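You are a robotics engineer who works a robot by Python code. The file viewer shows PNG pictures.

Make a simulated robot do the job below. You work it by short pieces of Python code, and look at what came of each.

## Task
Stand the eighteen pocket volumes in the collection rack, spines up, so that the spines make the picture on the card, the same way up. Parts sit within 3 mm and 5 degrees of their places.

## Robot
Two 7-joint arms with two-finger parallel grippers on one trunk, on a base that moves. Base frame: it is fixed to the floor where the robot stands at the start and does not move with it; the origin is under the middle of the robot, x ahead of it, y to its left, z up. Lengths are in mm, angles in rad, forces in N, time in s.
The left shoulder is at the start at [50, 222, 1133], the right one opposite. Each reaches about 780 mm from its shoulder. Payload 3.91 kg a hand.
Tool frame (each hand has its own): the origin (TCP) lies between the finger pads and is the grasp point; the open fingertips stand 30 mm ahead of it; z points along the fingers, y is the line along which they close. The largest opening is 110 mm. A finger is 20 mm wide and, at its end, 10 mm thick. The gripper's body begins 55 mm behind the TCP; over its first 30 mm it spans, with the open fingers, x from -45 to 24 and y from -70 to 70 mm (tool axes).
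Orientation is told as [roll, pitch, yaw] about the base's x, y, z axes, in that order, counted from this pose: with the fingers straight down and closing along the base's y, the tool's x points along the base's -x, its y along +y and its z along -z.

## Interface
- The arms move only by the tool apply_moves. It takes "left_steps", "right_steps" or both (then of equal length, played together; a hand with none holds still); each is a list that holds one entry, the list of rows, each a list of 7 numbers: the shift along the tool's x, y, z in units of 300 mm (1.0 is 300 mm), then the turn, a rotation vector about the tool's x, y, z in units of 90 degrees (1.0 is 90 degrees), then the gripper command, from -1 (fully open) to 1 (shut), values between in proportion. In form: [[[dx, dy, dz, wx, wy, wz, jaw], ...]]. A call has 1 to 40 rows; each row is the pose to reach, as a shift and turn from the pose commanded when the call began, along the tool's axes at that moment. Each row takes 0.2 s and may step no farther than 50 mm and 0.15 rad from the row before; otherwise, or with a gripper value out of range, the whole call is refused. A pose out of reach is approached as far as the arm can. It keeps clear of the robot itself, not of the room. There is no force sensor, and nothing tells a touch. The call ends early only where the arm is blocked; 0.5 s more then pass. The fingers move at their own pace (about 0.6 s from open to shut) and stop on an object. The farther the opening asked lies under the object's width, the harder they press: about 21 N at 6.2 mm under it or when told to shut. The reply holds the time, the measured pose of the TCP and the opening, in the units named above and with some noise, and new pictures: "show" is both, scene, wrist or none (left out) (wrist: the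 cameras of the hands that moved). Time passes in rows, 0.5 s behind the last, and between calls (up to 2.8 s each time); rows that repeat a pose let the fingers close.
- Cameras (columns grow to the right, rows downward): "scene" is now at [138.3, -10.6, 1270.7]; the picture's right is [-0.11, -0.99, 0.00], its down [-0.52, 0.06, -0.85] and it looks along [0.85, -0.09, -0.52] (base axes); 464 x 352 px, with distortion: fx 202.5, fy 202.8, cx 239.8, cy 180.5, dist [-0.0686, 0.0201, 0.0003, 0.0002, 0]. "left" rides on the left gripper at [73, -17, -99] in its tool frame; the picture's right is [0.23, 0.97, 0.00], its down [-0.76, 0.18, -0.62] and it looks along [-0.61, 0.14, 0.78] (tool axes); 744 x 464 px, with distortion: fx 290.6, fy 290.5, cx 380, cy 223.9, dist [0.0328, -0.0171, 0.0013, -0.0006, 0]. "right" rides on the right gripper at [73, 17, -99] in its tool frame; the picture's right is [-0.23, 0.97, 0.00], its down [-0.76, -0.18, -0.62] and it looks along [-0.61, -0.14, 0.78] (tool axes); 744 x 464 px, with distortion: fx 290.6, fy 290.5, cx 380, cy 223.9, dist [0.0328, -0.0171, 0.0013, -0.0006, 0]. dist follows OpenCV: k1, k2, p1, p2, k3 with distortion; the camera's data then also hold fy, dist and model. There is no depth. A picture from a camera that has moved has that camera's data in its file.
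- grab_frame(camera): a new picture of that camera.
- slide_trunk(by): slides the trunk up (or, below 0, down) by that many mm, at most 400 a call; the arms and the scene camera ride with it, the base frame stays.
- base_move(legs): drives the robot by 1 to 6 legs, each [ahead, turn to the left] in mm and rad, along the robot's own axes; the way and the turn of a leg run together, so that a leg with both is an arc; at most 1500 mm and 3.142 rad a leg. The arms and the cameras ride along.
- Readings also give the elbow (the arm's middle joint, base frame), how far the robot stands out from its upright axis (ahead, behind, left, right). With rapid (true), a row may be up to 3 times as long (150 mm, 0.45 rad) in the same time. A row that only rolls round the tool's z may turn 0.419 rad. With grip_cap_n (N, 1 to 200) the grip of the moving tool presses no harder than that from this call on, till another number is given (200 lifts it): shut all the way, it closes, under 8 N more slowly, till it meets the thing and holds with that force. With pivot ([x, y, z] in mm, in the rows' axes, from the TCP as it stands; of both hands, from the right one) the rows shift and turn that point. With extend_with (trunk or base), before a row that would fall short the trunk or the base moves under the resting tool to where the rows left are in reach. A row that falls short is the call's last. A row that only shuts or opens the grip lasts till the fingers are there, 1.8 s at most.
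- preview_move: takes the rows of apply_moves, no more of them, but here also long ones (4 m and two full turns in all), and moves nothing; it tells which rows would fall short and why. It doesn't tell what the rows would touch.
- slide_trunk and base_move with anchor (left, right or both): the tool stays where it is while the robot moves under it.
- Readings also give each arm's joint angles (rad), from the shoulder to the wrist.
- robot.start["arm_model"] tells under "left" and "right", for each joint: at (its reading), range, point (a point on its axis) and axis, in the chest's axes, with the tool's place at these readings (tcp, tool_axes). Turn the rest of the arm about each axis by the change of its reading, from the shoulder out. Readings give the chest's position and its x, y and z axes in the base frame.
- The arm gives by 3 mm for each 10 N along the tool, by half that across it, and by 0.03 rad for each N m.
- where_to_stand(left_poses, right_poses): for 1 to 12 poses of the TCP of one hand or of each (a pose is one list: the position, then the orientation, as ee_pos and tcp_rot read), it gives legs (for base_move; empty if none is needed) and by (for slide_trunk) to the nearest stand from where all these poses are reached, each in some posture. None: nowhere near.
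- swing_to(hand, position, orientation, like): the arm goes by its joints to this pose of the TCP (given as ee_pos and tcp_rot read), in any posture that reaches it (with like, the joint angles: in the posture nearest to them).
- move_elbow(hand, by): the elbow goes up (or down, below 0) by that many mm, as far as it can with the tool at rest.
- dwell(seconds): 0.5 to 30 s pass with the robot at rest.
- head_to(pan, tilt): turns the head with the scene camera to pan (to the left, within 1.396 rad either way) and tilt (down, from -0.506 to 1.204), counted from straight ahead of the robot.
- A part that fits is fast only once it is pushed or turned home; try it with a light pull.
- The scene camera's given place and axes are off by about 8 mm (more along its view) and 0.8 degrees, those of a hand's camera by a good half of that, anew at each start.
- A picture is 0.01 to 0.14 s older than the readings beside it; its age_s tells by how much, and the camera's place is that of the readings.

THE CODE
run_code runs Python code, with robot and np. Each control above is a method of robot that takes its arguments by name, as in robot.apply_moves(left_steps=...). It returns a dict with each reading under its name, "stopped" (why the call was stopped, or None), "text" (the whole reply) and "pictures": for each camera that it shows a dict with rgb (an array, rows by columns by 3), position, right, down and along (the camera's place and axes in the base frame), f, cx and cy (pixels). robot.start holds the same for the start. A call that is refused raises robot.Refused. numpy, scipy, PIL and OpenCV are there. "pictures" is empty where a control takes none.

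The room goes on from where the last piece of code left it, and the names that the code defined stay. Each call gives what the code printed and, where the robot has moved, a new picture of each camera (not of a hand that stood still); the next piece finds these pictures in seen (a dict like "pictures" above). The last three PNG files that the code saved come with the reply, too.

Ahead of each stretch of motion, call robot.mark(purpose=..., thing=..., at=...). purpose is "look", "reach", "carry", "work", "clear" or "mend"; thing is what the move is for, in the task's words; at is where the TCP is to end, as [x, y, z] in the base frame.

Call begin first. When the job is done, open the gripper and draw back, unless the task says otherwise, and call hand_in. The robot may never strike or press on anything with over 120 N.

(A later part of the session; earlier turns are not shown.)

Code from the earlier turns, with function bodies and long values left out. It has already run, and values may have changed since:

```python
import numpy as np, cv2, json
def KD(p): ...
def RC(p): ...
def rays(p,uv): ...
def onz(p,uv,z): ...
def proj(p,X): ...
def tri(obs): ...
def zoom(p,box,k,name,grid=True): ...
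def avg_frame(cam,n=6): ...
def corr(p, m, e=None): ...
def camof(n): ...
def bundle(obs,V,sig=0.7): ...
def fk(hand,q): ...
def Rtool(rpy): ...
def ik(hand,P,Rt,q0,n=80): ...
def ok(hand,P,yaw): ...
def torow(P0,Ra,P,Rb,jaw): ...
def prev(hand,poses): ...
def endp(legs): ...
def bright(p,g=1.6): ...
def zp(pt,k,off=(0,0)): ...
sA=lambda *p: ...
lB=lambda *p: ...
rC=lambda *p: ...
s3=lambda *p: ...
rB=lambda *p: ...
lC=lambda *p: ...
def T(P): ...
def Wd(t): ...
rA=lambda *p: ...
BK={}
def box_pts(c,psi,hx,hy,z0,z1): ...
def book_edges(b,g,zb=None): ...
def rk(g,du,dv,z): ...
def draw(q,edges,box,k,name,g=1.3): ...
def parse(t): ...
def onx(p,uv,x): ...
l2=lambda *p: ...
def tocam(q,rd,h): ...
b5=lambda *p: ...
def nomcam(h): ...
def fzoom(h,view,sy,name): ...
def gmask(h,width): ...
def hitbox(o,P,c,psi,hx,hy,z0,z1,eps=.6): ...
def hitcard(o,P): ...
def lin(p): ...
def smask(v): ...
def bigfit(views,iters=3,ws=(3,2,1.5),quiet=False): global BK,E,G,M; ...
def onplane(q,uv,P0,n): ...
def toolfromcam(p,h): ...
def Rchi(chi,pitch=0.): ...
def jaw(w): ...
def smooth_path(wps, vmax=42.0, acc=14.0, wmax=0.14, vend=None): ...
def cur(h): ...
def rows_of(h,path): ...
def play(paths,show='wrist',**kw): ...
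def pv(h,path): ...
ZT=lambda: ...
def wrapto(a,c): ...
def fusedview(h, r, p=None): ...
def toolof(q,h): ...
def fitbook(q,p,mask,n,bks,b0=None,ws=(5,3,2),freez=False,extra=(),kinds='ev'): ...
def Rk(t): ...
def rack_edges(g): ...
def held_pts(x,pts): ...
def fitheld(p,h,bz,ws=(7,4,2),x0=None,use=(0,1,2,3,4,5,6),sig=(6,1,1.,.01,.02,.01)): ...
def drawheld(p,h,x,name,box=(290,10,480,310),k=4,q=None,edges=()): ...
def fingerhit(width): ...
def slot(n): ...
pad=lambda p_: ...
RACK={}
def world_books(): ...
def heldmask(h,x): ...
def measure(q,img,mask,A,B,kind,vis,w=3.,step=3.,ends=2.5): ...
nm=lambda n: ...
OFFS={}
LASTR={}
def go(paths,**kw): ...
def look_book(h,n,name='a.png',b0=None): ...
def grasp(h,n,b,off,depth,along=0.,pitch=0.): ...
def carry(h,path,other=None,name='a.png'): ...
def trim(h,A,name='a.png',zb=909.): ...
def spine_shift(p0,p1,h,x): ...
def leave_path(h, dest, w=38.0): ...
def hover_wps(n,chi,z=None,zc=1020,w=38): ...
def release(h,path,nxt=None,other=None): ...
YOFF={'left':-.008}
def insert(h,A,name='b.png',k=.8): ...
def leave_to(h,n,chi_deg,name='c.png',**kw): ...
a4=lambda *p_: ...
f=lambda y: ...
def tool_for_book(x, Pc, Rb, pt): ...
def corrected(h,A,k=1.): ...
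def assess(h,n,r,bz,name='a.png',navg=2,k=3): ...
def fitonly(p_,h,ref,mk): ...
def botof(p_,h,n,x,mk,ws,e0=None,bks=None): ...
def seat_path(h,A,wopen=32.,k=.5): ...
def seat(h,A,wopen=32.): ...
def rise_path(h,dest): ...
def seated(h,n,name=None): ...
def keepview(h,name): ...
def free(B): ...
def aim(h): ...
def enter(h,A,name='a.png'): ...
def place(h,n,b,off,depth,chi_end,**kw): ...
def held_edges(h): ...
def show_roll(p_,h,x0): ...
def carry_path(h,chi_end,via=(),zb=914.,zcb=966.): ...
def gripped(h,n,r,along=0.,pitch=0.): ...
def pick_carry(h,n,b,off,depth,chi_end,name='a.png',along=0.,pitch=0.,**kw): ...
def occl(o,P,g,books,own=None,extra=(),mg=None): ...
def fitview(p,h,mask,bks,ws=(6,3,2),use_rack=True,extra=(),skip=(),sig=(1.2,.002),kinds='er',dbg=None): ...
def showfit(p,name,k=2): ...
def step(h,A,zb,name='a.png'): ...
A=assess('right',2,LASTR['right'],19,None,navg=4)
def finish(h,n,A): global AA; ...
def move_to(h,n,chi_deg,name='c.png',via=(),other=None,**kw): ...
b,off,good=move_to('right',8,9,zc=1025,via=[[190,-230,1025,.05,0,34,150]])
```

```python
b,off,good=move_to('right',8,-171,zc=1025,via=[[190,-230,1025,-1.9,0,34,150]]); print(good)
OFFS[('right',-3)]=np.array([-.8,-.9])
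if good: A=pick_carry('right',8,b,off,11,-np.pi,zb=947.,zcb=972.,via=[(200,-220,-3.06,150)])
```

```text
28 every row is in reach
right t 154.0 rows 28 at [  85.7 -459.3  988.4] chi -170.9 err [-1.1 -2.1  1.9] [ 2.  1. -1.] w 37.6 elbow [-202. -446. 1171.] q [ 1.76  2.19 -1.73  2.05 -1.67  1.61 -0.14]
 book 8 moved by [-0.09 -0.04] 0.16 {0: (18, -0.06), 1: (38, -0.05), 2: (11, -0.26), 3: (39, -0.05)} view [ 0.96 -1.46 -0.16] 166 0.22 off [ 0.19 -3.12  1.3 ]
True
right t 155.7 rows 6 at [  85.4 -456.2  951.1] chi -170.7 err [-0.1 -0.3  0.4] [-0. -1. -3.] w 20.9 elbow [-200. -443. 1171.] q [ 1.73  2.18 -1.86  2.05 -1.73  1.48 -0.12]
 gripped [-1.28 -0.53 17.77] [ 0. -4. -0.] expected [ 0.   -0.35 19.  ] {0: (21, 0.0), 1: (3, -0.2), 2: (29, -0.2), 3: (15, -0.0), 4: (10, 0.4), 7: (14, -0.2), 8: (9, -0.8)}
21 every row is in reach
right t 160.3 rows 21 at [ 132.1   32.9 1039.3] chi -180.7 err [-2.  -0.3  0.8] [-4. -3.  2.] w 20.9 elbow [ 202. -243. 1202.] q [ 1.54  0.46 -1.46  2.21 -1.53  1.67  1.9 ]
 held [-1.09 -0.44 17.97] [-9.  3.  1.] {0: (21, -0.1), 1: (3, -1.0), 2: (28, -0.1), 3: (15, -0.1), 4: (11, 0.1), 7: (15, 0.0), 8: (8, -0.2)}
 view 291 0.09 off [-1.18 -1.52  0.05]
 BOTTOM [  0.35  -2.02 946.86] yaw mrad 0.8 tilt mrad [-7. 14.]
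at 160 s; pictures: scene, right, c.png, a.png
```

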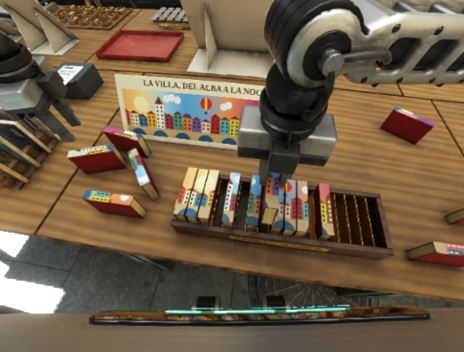

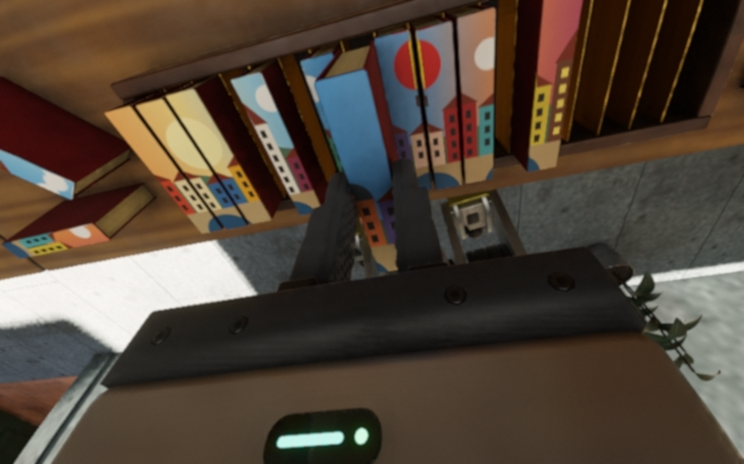

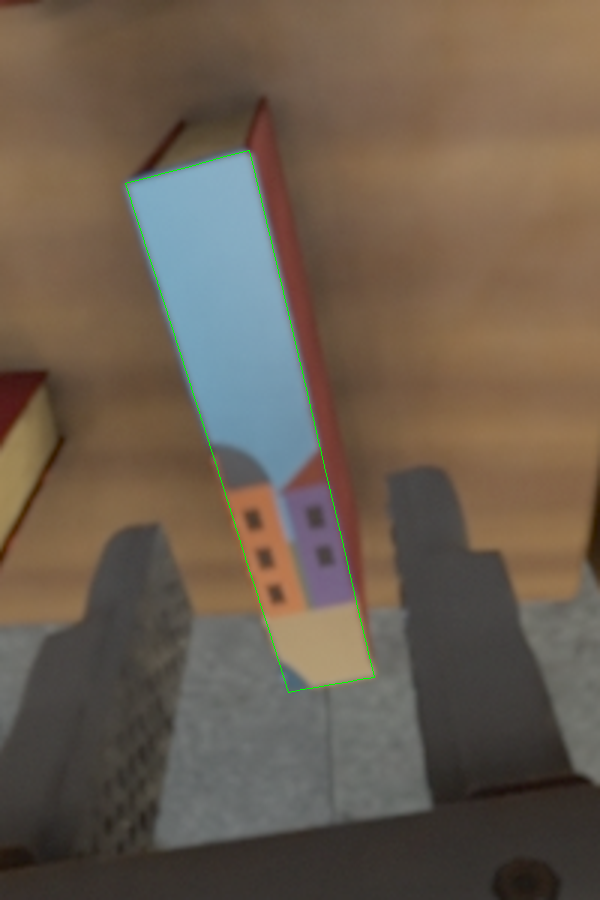

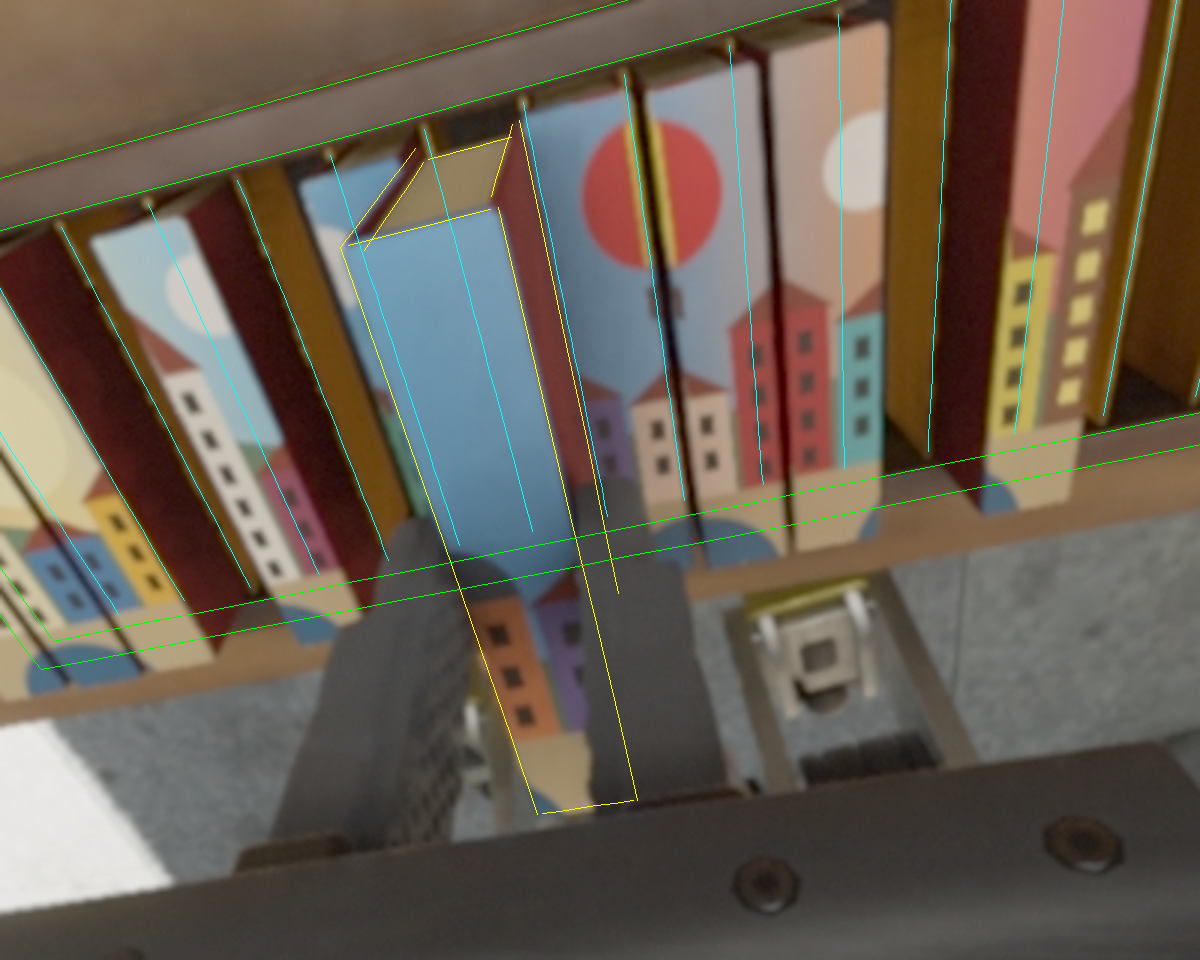

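```python
print(LASTR['right']['chest position'],LASTR['right']['trunk travel left (down, up)'],T(LASTR['right']['left_ee_pos']))
finish('right',8,A)
```

```text
[417.5, 217.4, 1208.1] [-444.0, 38.0] [ 210.04  462.9  1026.5 ]
 shift [-0.63  2.03]
right t 162.0 rows 7 at [131.4  34.9 999.1] chi -180.7 err [-2.2  0.2 -0.4] [-4. -3.  2.] w 20.9 elbow [ 202. -243. 1178.] q [ 1.46  0.45 -1.54  2.2  -1.66  1.61  1.9 ]
 held [-1.13 -0.44 18.14] [-7.  3.  1.] {0: (21, -0.1), 1: (3, -1.2), 2: (29, 0.0), 3: (15, -0.2), 4: (11, 0.1), 7: (14, 0.1), 8: (9, -0.2)}
 view 231 0.08 off [-0.72 -1.19 -0.9 ]
 BOTTOM [  0.04   0.47 905.48] yaw mrad 0.5 tilt mrad [-6. 12.]
 slip [0 0 0] z lag -0.9
 shift [ 0.   -0.31]
right t 163.0 rows 3 at [131.4  34.6 994.5] chi -180.7 err [0.  1.  0.3] [-4. -3.  2.] w 20.9 elbow [ 198. -244. 1178.] q [ 1.46  0.45 -1.55  2.2  -1.67  1.61  1.9 ]
 held [-1.11 -0.46 18.01] [-8.  3.  1.] {0: (21, -0.1), 1: (3, -1.1), 2: (29, -0.1), 3: (15, -0.2), 4: (11, 0.1), 7: (14, 0.0), 8: (9, -0.3)}
 view 225 0.1 off [-0.63 -0.85 -0.59]
 BOTTOM [  0.03   0.51 901.34] yaw mrad 0.3 tilt mrad [-5. 12.]
 slip [0 0 0] z lag 0.3
right t 164.3 rows 5 at [131.3  34.4 973.3] chi -180.7 err [-1.1 -1.2  0.6] [-3. -4.  2.] w 27.5 elbow [ 197. -245. 1166.] q [ 1.42  0.46 -1.59  2.2  -1.74  1.58  1.89]
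 seated 8 [ -0.39  -0.28 940.95] -2 {0: (22, -0.01), 1: (16, -0.32), 2: (7, 0.39), 3: (38, -0.15)} 214 0.11
at 164 s; pictures: scene, right, a.png, b.png
```

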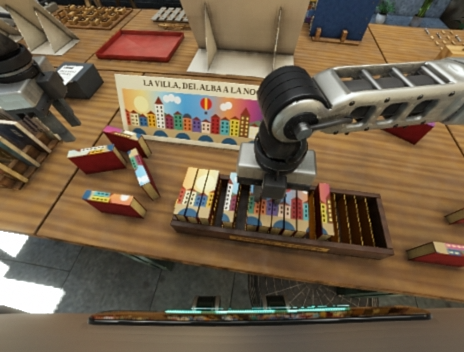

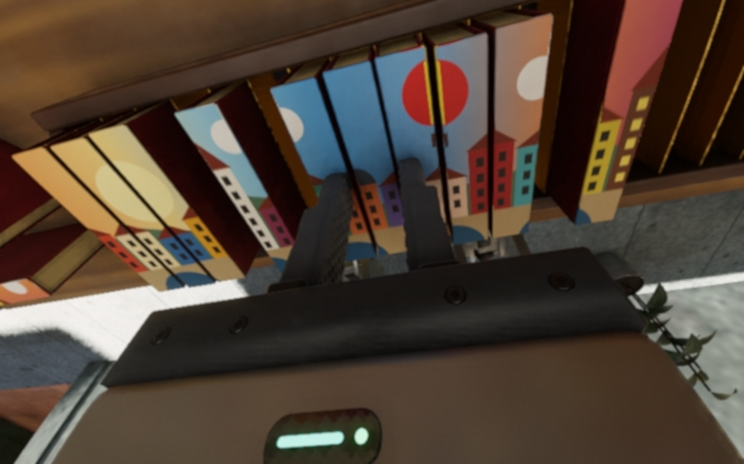

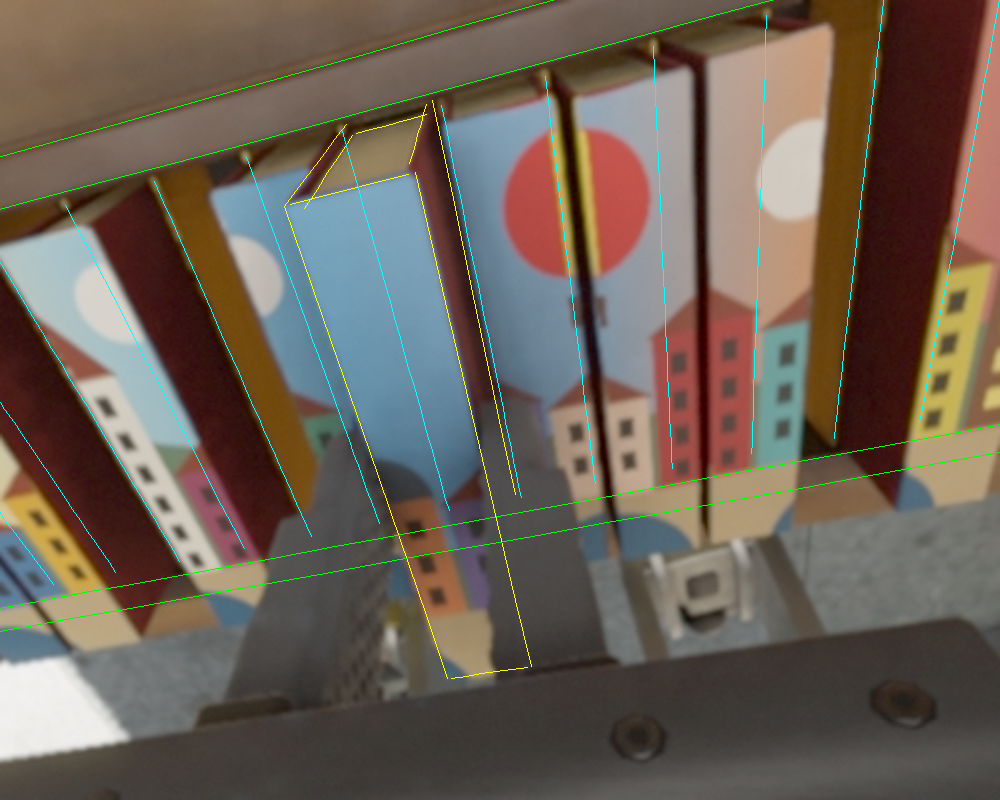

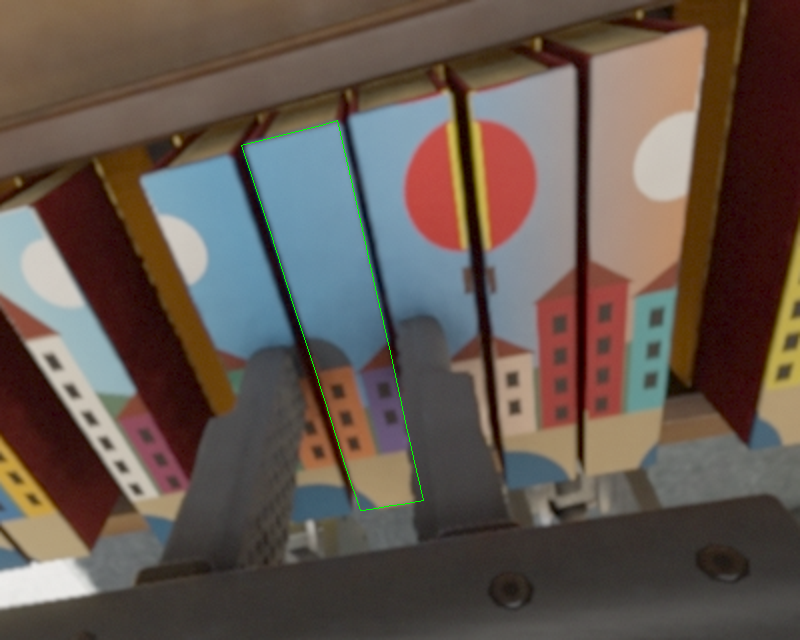

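```python
cl=cur('left'); pl=smooth_path([cl+[0],[BK[4][0],BK[4][1],ZT()+55,cl[3],0,38,0]],vmax=10)
b15,off15,good15=move_to('right',15,-120,zc=1025,other={'left':pl},name='b.png'); print(good15)
b,off,good=look_book('left',4,'a.png'); print(good)
```

```text
19 every row is in reach
right t 168.6 rows 19 at [ 450.7 -371.9  988.4] chi -120.3 err [ 0.3  0.  -0.8] [ 2. -1.  0.] w 37.5 elbow [ 164. -330. 1187.] q [ 1.48  0.77 -1.46  0.56 -1.64  1.54 -1.11]
left t 168.6 rows 19 at [209.8 461.5 988.4] chi -72.2 err [0.3 0.7 0.3] [-1. -0.  2.] w 37.4 elbow [ -63.  556. 1205.] q [ 1.57  1.21 -1.65  1.74  1.56 -1.49 -0.86]
 book 15 moved by [-0.05  0.06] -0.43 {0: (12, 0.26), 1: (40, -0.09), 2: (16, 0.08), 3: (40, -0.11)} view [ 0.35 -0.76 -0.22] 109 0.31 off [ 0.35 -1.23 -0.52]
True
 book 4 moved by [0.   0.06] -0.11 {0: (20, -0.08), 1: (39, -0.05), 2: (12, -0.3), 3: (40, -0.07)} view [-0.22 -0.15 -0.58] 161 0.22 off [-0.23  0.94 -0.22]
True
at 169 s; pictures: scene, right, left, b.png, a.png
```

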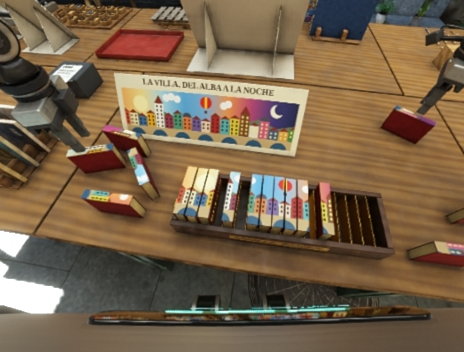

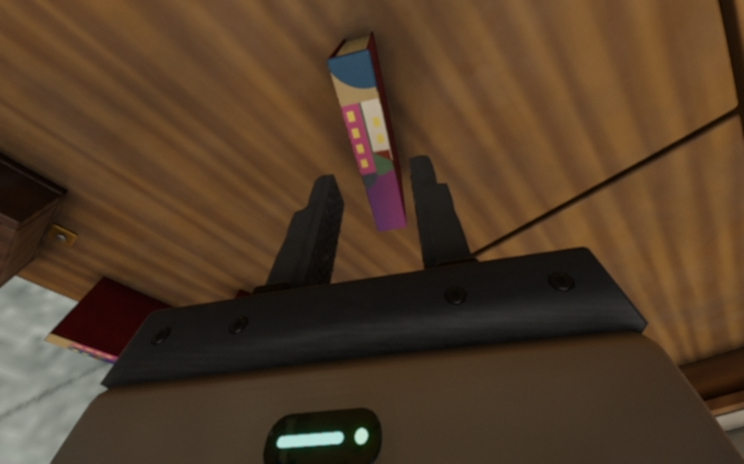

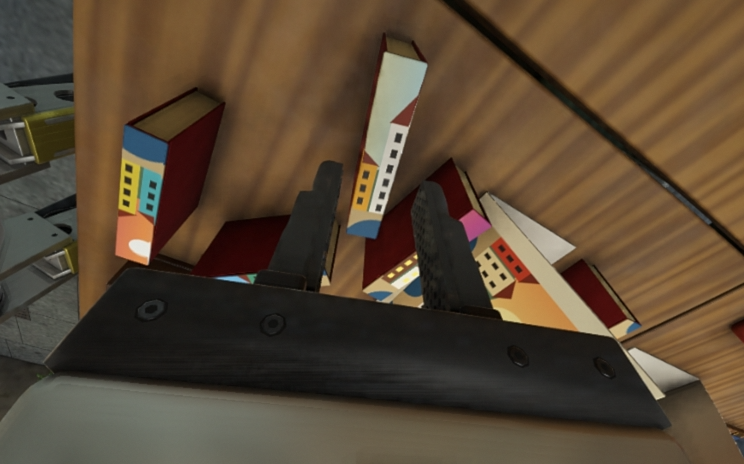

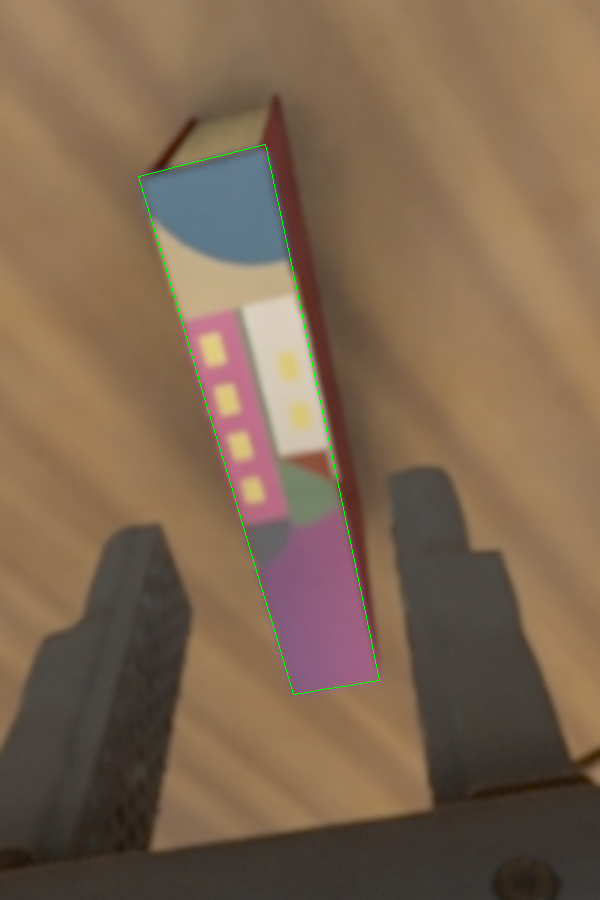

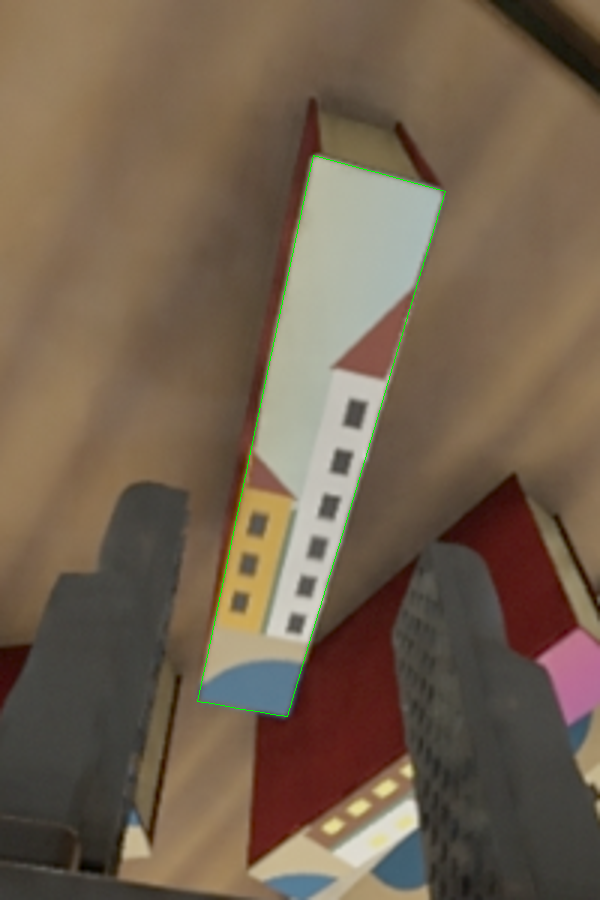

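```python
A=pick_carry('left',4,b,off,11,-np.pi,zb=947.,zcb=972.)
```

```text
left t 170.1 rows 6 at [210.1 460.6 952.6] chi -72.3 err [ 0.2 -0.3 -0. ] [-0.  2.  2.] w 20.3 elbow [ -59.  552. 1195.] q [ 1.5   1.19 -1.69  1.72  1.51 -1.39 -0.86]
 gripped [ 1.28  0.05 18.21] [1. 2. 5.] expected [ 0.   -0.05 19.  ] {0: (24, -0.1), 1: (8, -0.0), 2: (16, -0.1), 3: (29, 0.2), 4: (12, 0.0), 7: (12, -0.1), 8: (8, -0.1)}
22 every row is in reach
left t 174.9 rows 22 at [ 129.4  125.4 1039.7] chi -180.2 err [ 1.2  2.1 -0.2] [-0. -1.  3.] w 20.3 elbow [ 113.  414. 1228.] q [ 1.64  0.44 -1.55  2.15  1.65 -1.58 -1.57]
 held [ 1.32  0.02 18.2 ] [2. 3. 6.] {0: (24, -0.0), 1: (8, -0.1), 2: (16, -0.0), 3: (30, 0.1), 4: (12, 0.1), 7: (13, 0.0), 8: (8, -0.1)}
 view 217 0.09 off [ 0.54  0.81 -0.91]
 BOTTOM [  0.4  -0.1 946.1] yaw mrad 6.4 tilt mrad [-4. -2.]
at 175 s; pictures: scene, left, a.png
```

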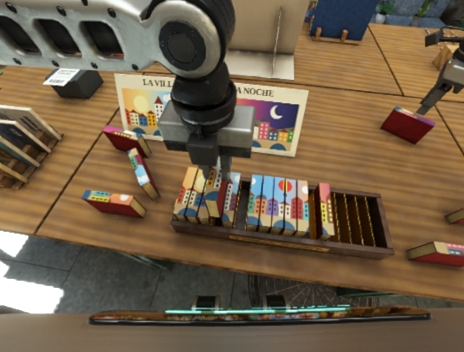

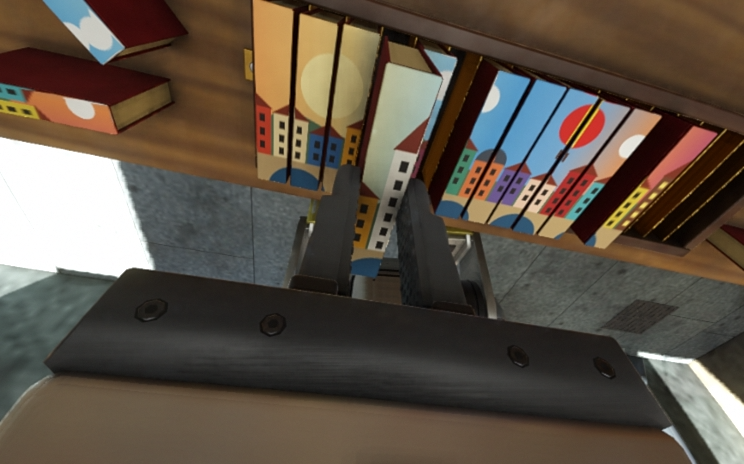

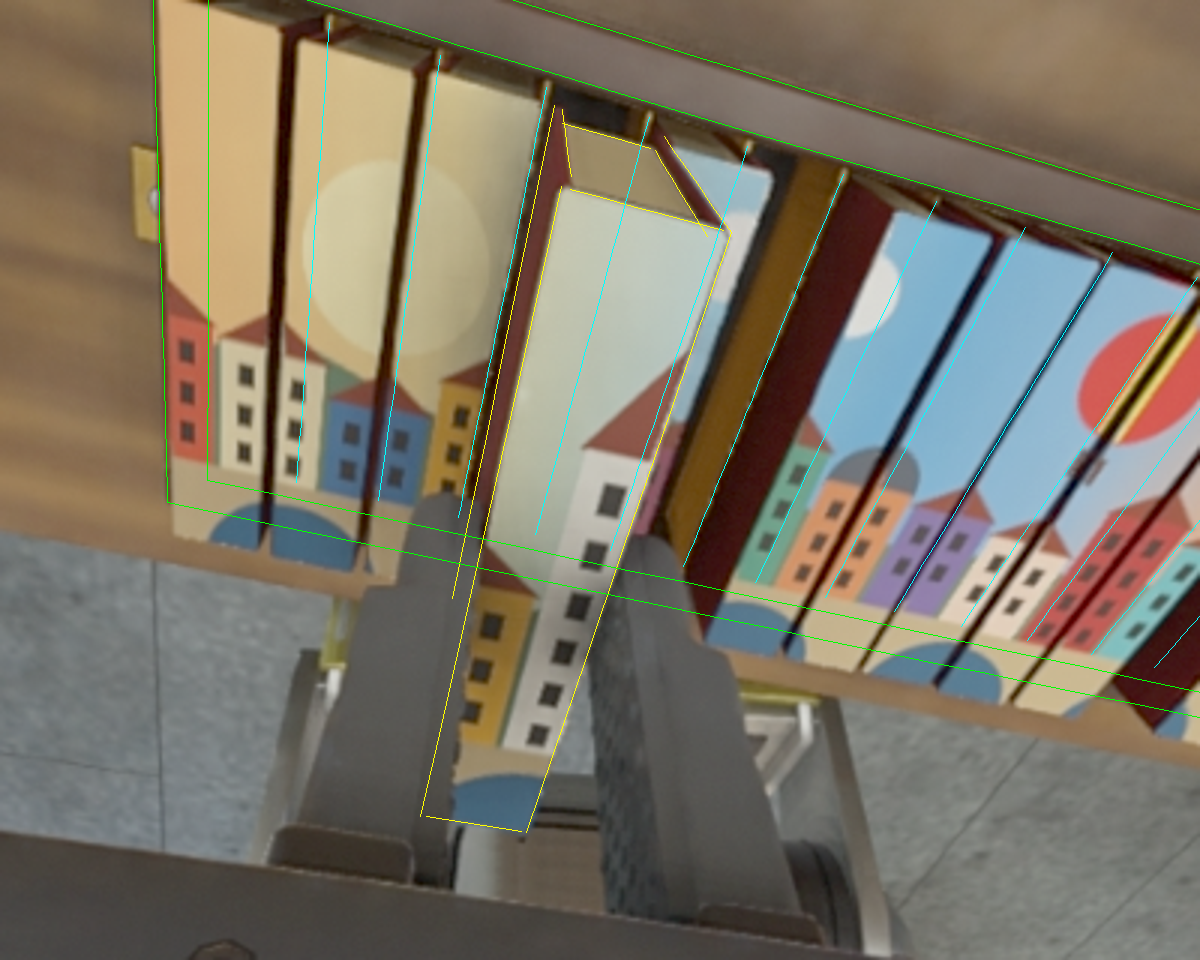

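```python
finish('left',4,A)
b,off,good=move_to('left',6,-141,zc=1025); print(good)
```

```text
shift [-0.7  0. ]
left t 176.8 rows 7 at [ 128.7  125.4 1000.2] chi -180.4 err [ 0.4  0.4 -0.3] [ 0.  1. -1.] w 20.3 elbow [ 111.  415. 1203.] q [ 1.58  0.44 -1.64  2.16  1.54 -1.51 -1.57]
 held [ 1.31 -0.01 18.28] [1. 2. 6.] {0: (24, -0.0), 1: (8, -0.2), 2: (16, 0.1), 3: (29, -0.1), 4: (12, 0.1), 7: (13, -0.0), 8: (8, -0.1)}
 view 162 0.11 off [ 0.29  0.73 -0.54]
 BOTTOM [ -0.71  -0.17 906.88] yaw mrad -1.6 tilt mrad [-2. -1.]
 slip [0 0 0] z lag 0.4
 shift [0. 0.]
left t 177.4 rows 2 at [128.7 125.4 994.3] chi -180.4 err [ 0.5  0.4 -0.9] [ 2.  3. -1.] w 20.3 elbow [ 116.  415. 1204.] q [ 1.56  0.44 -1.65  2.16  1.52 -1.51 -1.57]
 held [ 1.32  0.01 18.26] [2. 2. 6.] {0: (24, -0.0), 1: (8, -0.2), 2: (16, 0.1), 3: (29, -0.0), 4: (12, 0.1), 7: (13, 0.0), 8: (8, -0.2)}
 view 154 0.1 off [ 0.21  0.8  -0.45]
 BOTTOM [ -0.93   0.03 901.02] yaw mrad -1.5 tilt mrad [-0. -3.]
 slip [0 0 0] z lag 0.1
left t 178.7 rows 5 at [129.  125.4 973.2] chi -180.4 err [1.9 2.1 0.2] [-5.  2. -4.] w 28.6 elbow [ 112.  415. 1189.] q [ 1.52  0.44 -1.69  2.14  1.46 -1.48 -1.58]
 seated 4 [ -1.65  -0.35 941.25] -8 {0: (23, 0.04), 1: (35, -0.22), 2: (13, 0.14), 3: (22, -0.26)} 150 0.09
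12 every row is in reach
left t 181.8 rows 12 at [181.2 325.8 988.4] chi -141.4 err [-1.   0.9  0.7] [-2. -2. -2.] w 37.7 elbow [ -14.  535. 1203.] q [ 1.55  1.04 -1.65  2.07  1.51 -1.49 -1.58]
 book 6 moved by [-0.04 -0.04] -0.06 {0: (12, -0.1), 1: (40, -0.11), 2: (15, -0.06), 3: (36, -0.2)} view [ 1.33 -0.1   0.  ] 148 0.19 off [0.44 0.83 0.43]
True
at 182 s; pictures: scene, left, a.png, b.png, c.png
```

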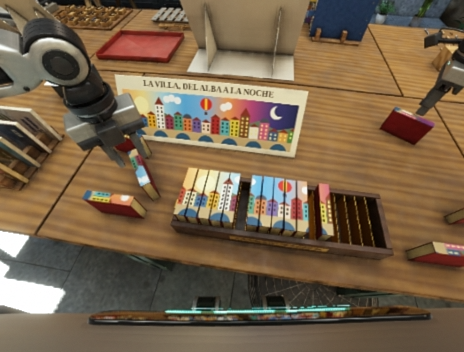

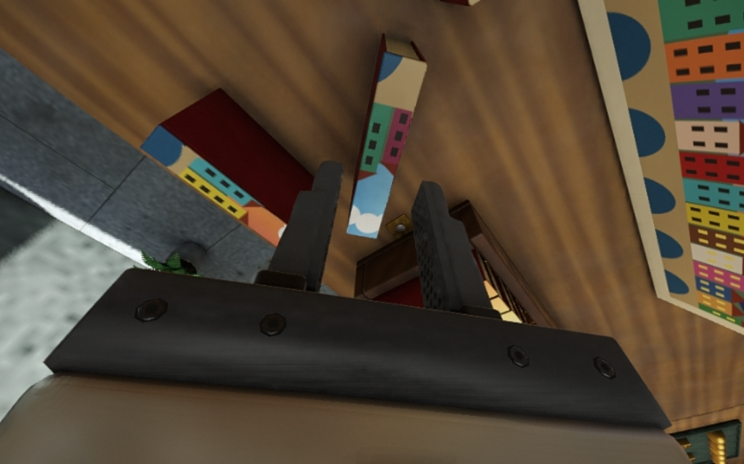

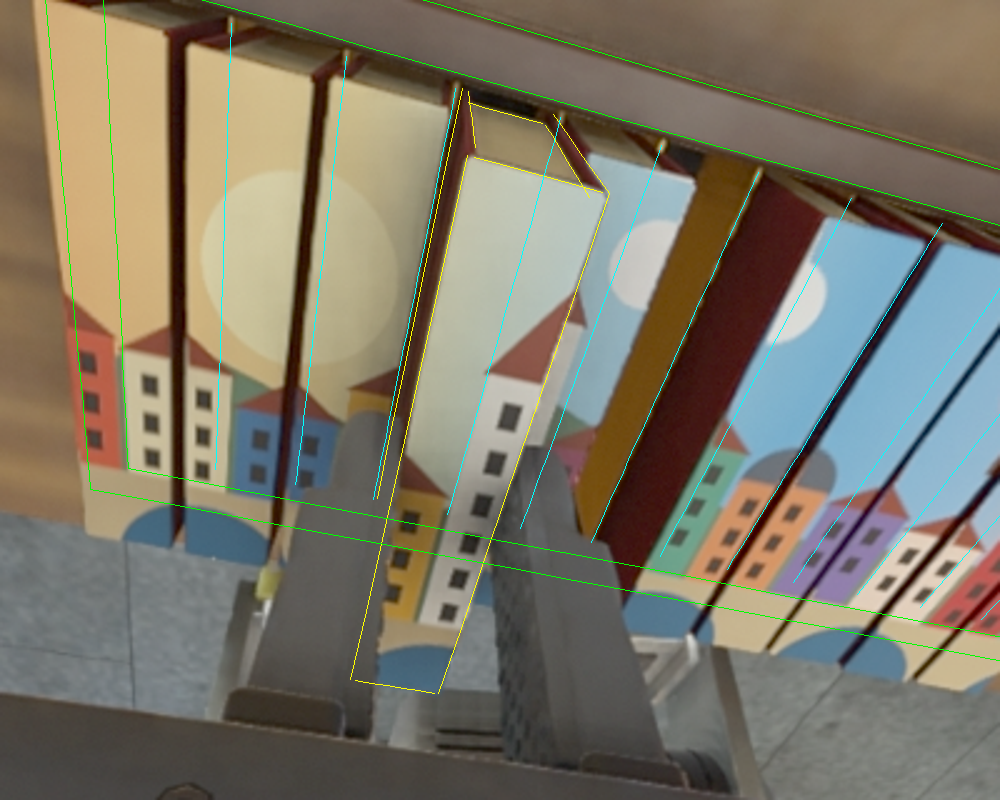

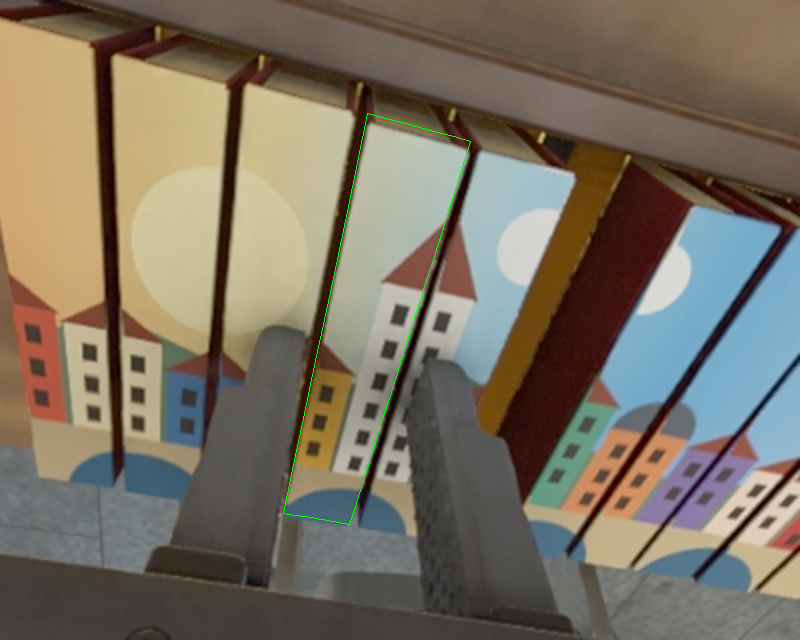

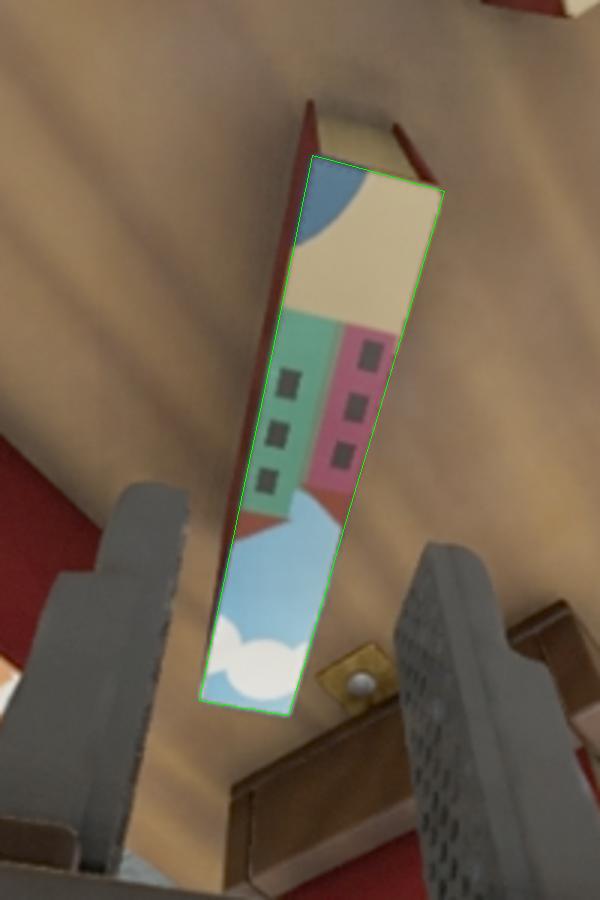

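```python
YOFF['left']=-.004
place('left',6,b,off,11,0.,zb=947.,zcb=972.)
```

```text
left t 183.5 rows 6 at [180.7 324.9 952. ] chi -141.5 err [0.5 1.7 0.6] [-2. -2. -3.] w 20.5 elbow [ -16.  534. 1188.] q [ 1.47  1.03 -1.69  2.04  1.43 -1.41 -1.58]
 gripped [-0.25  0.13 18.24] [ 8. -6.  5.] expected [ 0.   -0.05 19.  ] {0: (23, 0.0), 1: (8, 0.0), 2: (16, 0.3), 3: (31, 0.3), 4: (11, 0.5), 7: (14, -0.0), 8: (8, 0.6)}
26 every row is in reach
left t 189.0 rows 26 at [ 130.9   79.3 1039.8] chi -0.4 err [0.3 1.  1.5] [-2. -3. -0.] w 20.5 elbow [ 127.  367. 1266.] q [ 1.78  0.27 -1.68  2.06  1.72 -1.44  1.62]
 held [ 0.2  -0.06 17.79] [15. -4.  4.] {0: (21, 0.0), 1: (8, -0.0), 2: (16, -0.1), 3: (25, 0.4), 4: (12, 0.1), 7: (14, 0.2), 8: (9, 0.1)}
 view 158 0.14 off [-1.46  1.32  0.02]
 BOTTOM [ -0.93  -0.32 947.47] yaw mrad 1.0 tilt mrad [-5. 17.]
 shift [1.24 0.31]
left t 190.7 rows 7 at [132.1  79.6 998.9] chi -0.4 err [-0.5  0.2  0.7] [-2. -1. -1.] w 20.5 elbow [ 132.  364. 1246.] q [ 1.72  0.25 -1.76  2.05  1.63 -1.36  1.63]
 held [ 0.13 -0.03 17.93] [13. -6.  4.] {0: (23, 0.1), 1: (8, -0.1), 2: (16, 0.0), 3: (31, 0.2), 4: (12, 0.1), 7: (14, 0.1), 8: (8, 0.2)}
 view 61 0.18 off [-1.41  0.4  -0.15]
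 BOTTOM [  0.42  -0.82 906.29] yaw mrad -0.4 tilt mrad [-6. 16.]
 slip [0 0 0] z lag -0.2
 shift [0.   0.55]
left t 191.6 rows 3 at [132.1  80.2 993.5] chi -0.4 err [0.3 0.5 0.4] [-1. -3. -1.] w 20.5 elbow [ 132.  364. 1245.] q [ 1.71  0.25 -1.77  2.05  1.62 -1.36  1.63]
 held [ 0.15 -0.04 17.95] [12. -5.  4.] {0: (21, 0.1), 1: (8, -0.2), 2: (16, 0.0), 3: (31, 0.1), 4: (11, 0.3), 7: (14, 0.2), 8: (8, 0.2)}
 view 58 0.24 off [-1.58  0.06 -0.7 ]
 BOTTOM [  0.36  -0.44 900.33] yaw mrad -0.3 tilt mrad [-7. 13.]
 slip [0 0 0] z lag -0.5
left t 192.9 rows 5 at [132.1  80.4 973.4] chi -0.4 err [ 0.7 -0.5 -0.8] [-2. -3. -1.] w 28.7 elbow [ 133.  364. 1232.] q [ 1.68  0.24 -1.81  2.04  1.56 -1.33  1.64]
 seated 6 [ -0.14  -0.49 941.09] -4 {0: (12, 0.14), 1: (16, -0.73), 2: (24, 0.21), 3: (40, -0.25)} 59 0.2
at 193 s; pictures: scene, left, a.png, b.png
```

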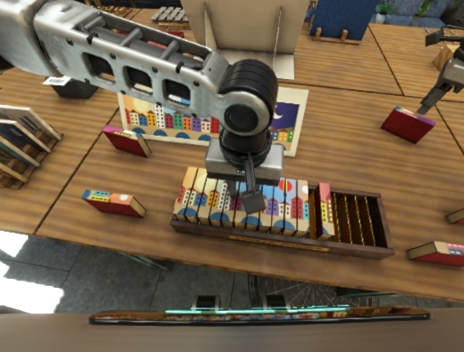

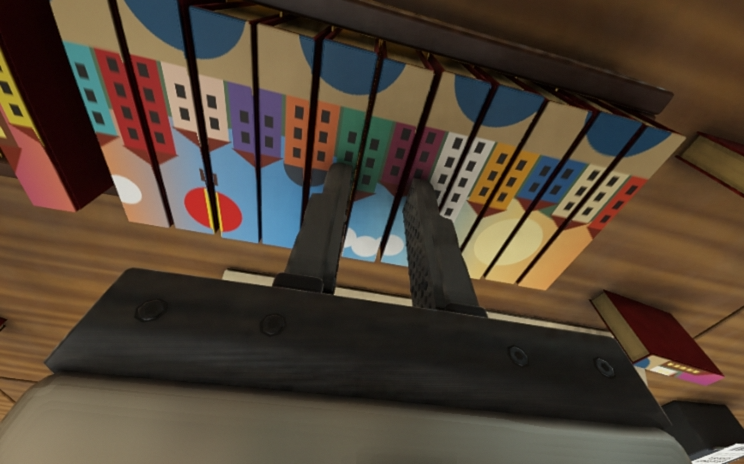

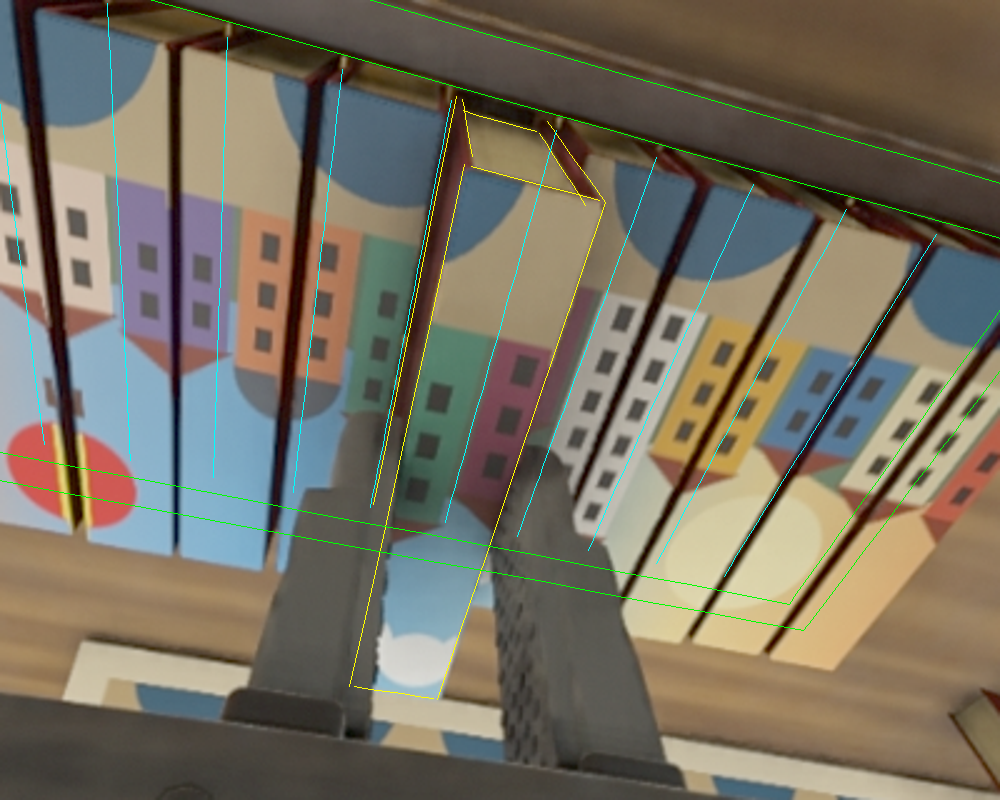

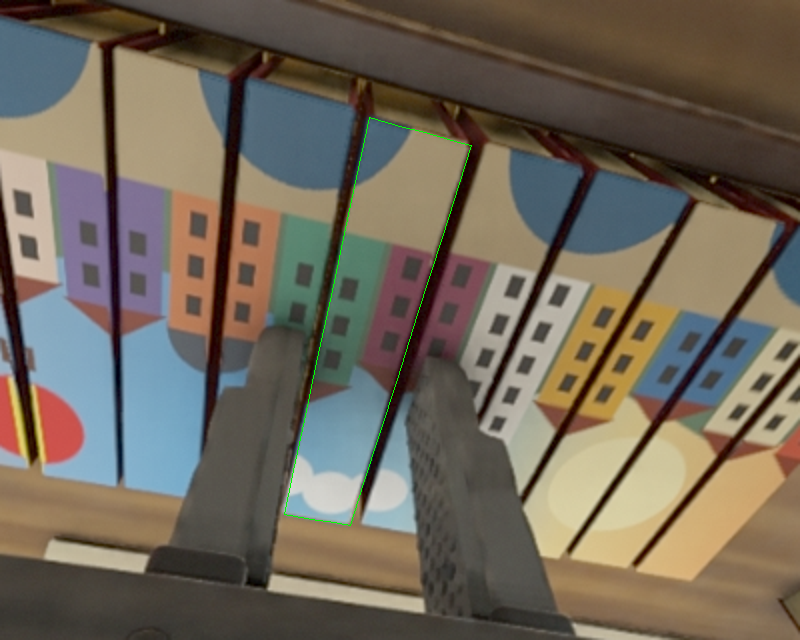

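```python
C=T(np.array(LASTR['left']['chest position']))[:2]; print(C,LASTR['left']['chest position'])
def eqv(p_,d):
    c,s_=np.cos(d),np.sin(d); r_=np.array(p_[:2])-C; return [C[0]+c*r_[0]-s_*r_[1],C[1]+s_*r_[0]+c*r_[1],p_[2],p_[3]+d,0,30]
for d in(.36,.42,.48):
    pth=[[135,80,1050,0,0,30],eqv([127,-201,1060,0],d),eqv([127,-201,950,0],d)]
    pth2=[[135,80,1050,0,0,30],eqv([300,380,1130,-1.55],d),eqv([482,389,1130,-1.55],d),eqv([482,389,946,-1.55],d)]
    print(d,pv('left',np.array(pth))[:150],'|',pv('left',np.array(pth2))[:150])
print(BK[18],np.degrees(BK[18][2]))
sn=avg_frame('scene',6); zoom(bright(sn,1.2),(100,0,330,160),6,'a.png')
```

```text
[-167.13   41.57] [417.9, 218.3, 1205.8]
0.36 every row is in reach | every row is in reach
0.42 every row is in reach | every row is in reach
0.48 every row is in reach | every row is in reach
[481.32 380.98  -1.6 ] -91.4984336057724
at 193 s; pictures: scene, a.png
```

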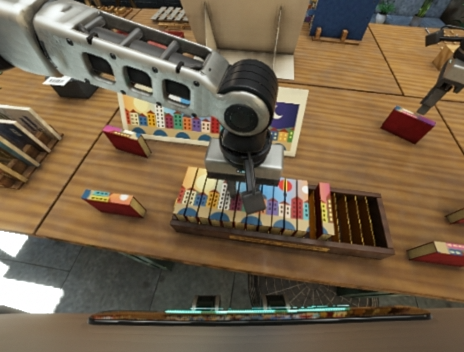

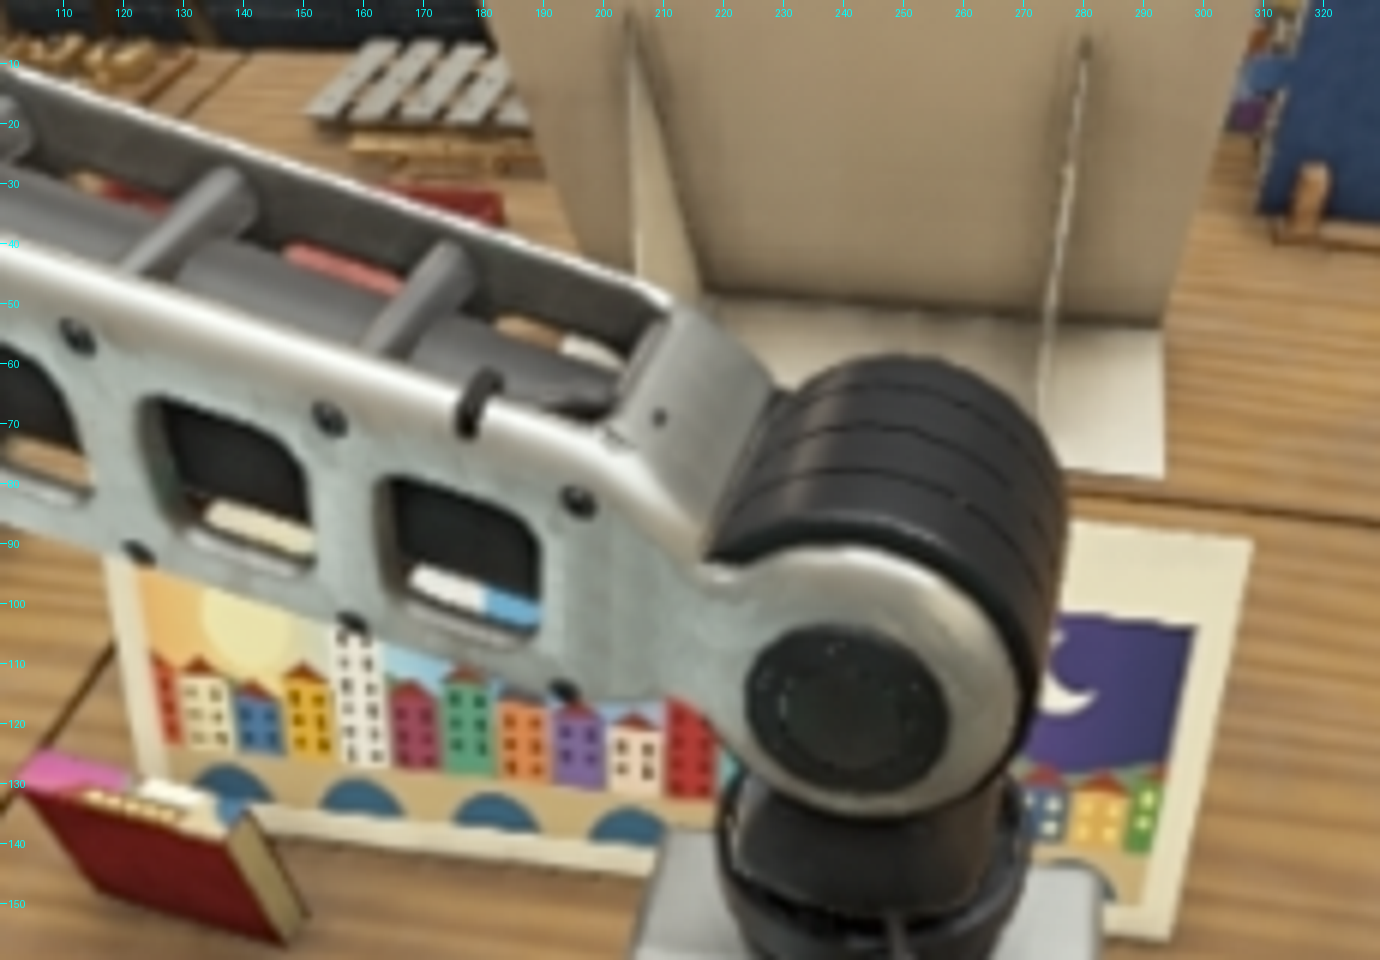

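```python
b,off,good=move_to('left',12,-90,zc=1025); print(good)
OFFS[('left',0)]=np.array([-1.3,.3])
if good: A=pick_carry('left',12,b,off,11,0.,zb=947.,zcb=972.)
```

```text
18 every row is in reach
left t 196.9 rows 18 at [ 96.  359.5 988.4] chi -90.2 err [-0.6  1.  -1.3] [-6.  0.  1.] w 37.6 elbow [-106.  565. 1214.] q [ 1.69  1.36 -1.83  2.35  1.49 -1.45 -0.72]
 book 12 moved by [-0.01  0.08] -0.14 {0: (12, 0.4), 1: (40, -0.11), 2: (16, 0.12), 3: (40, -0.25)} view [ 0.45 -0.42 -0.28] 127 0.19 off [-0.74  0.69 -2.17]
True
left t 198.6 rows 6 at [ 96.8 358.9 954.6] chi -90.4 err [-0.5 -0.1  0. ] [-4. -2.  4.] w 20.5 elbow [ -99.  565. 1205.] q [ 1.61  1.33 -1.87  2.33  1.39 -1.37 -0.7 ]
 gripped [ 0.3   0.03 20.33] [14. -2.  6.] expected [ 0.   -0.05 19.  ] {0: (19, 0.1), 1: (8, 0.3), 2: (16, 0.3), 3: (31, 0.2), 4: (12, 0.1), 7: (14, 0.5), 8: (8, 0.7)}
20 every row is in reach
left t 203.0 rows 20 at [ 130.7  -60.7 1041.9] chi -0.4 err [ 2.2  0.4 -1.6] [ 2.  2. -3.] w 20.3 elbow [ 132.  219. 1298.] q [ 1.9  -0.23 -1.75  1.62  1.89 -1.31  1.62]
 held [ 0.31 -0.05 20.17] [22.  1.  7.] {0: (20, 0.1), 1: (8, 0.2), 2: (16, 0.1), 3: (29, 0.0), 4: (12, 0.1), 7: (14, 0.2), 8: (9, 0.1)}
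 view 258 0.09 off [ 1.53 -0.12 -1.8 ]
 BOTTOM [  2.67  -1.39 945.37] yaw mrad -4.7 tilt mrad [ 3. 20.]
at 203 s; pictures: scene, left, c.png, a.png
```

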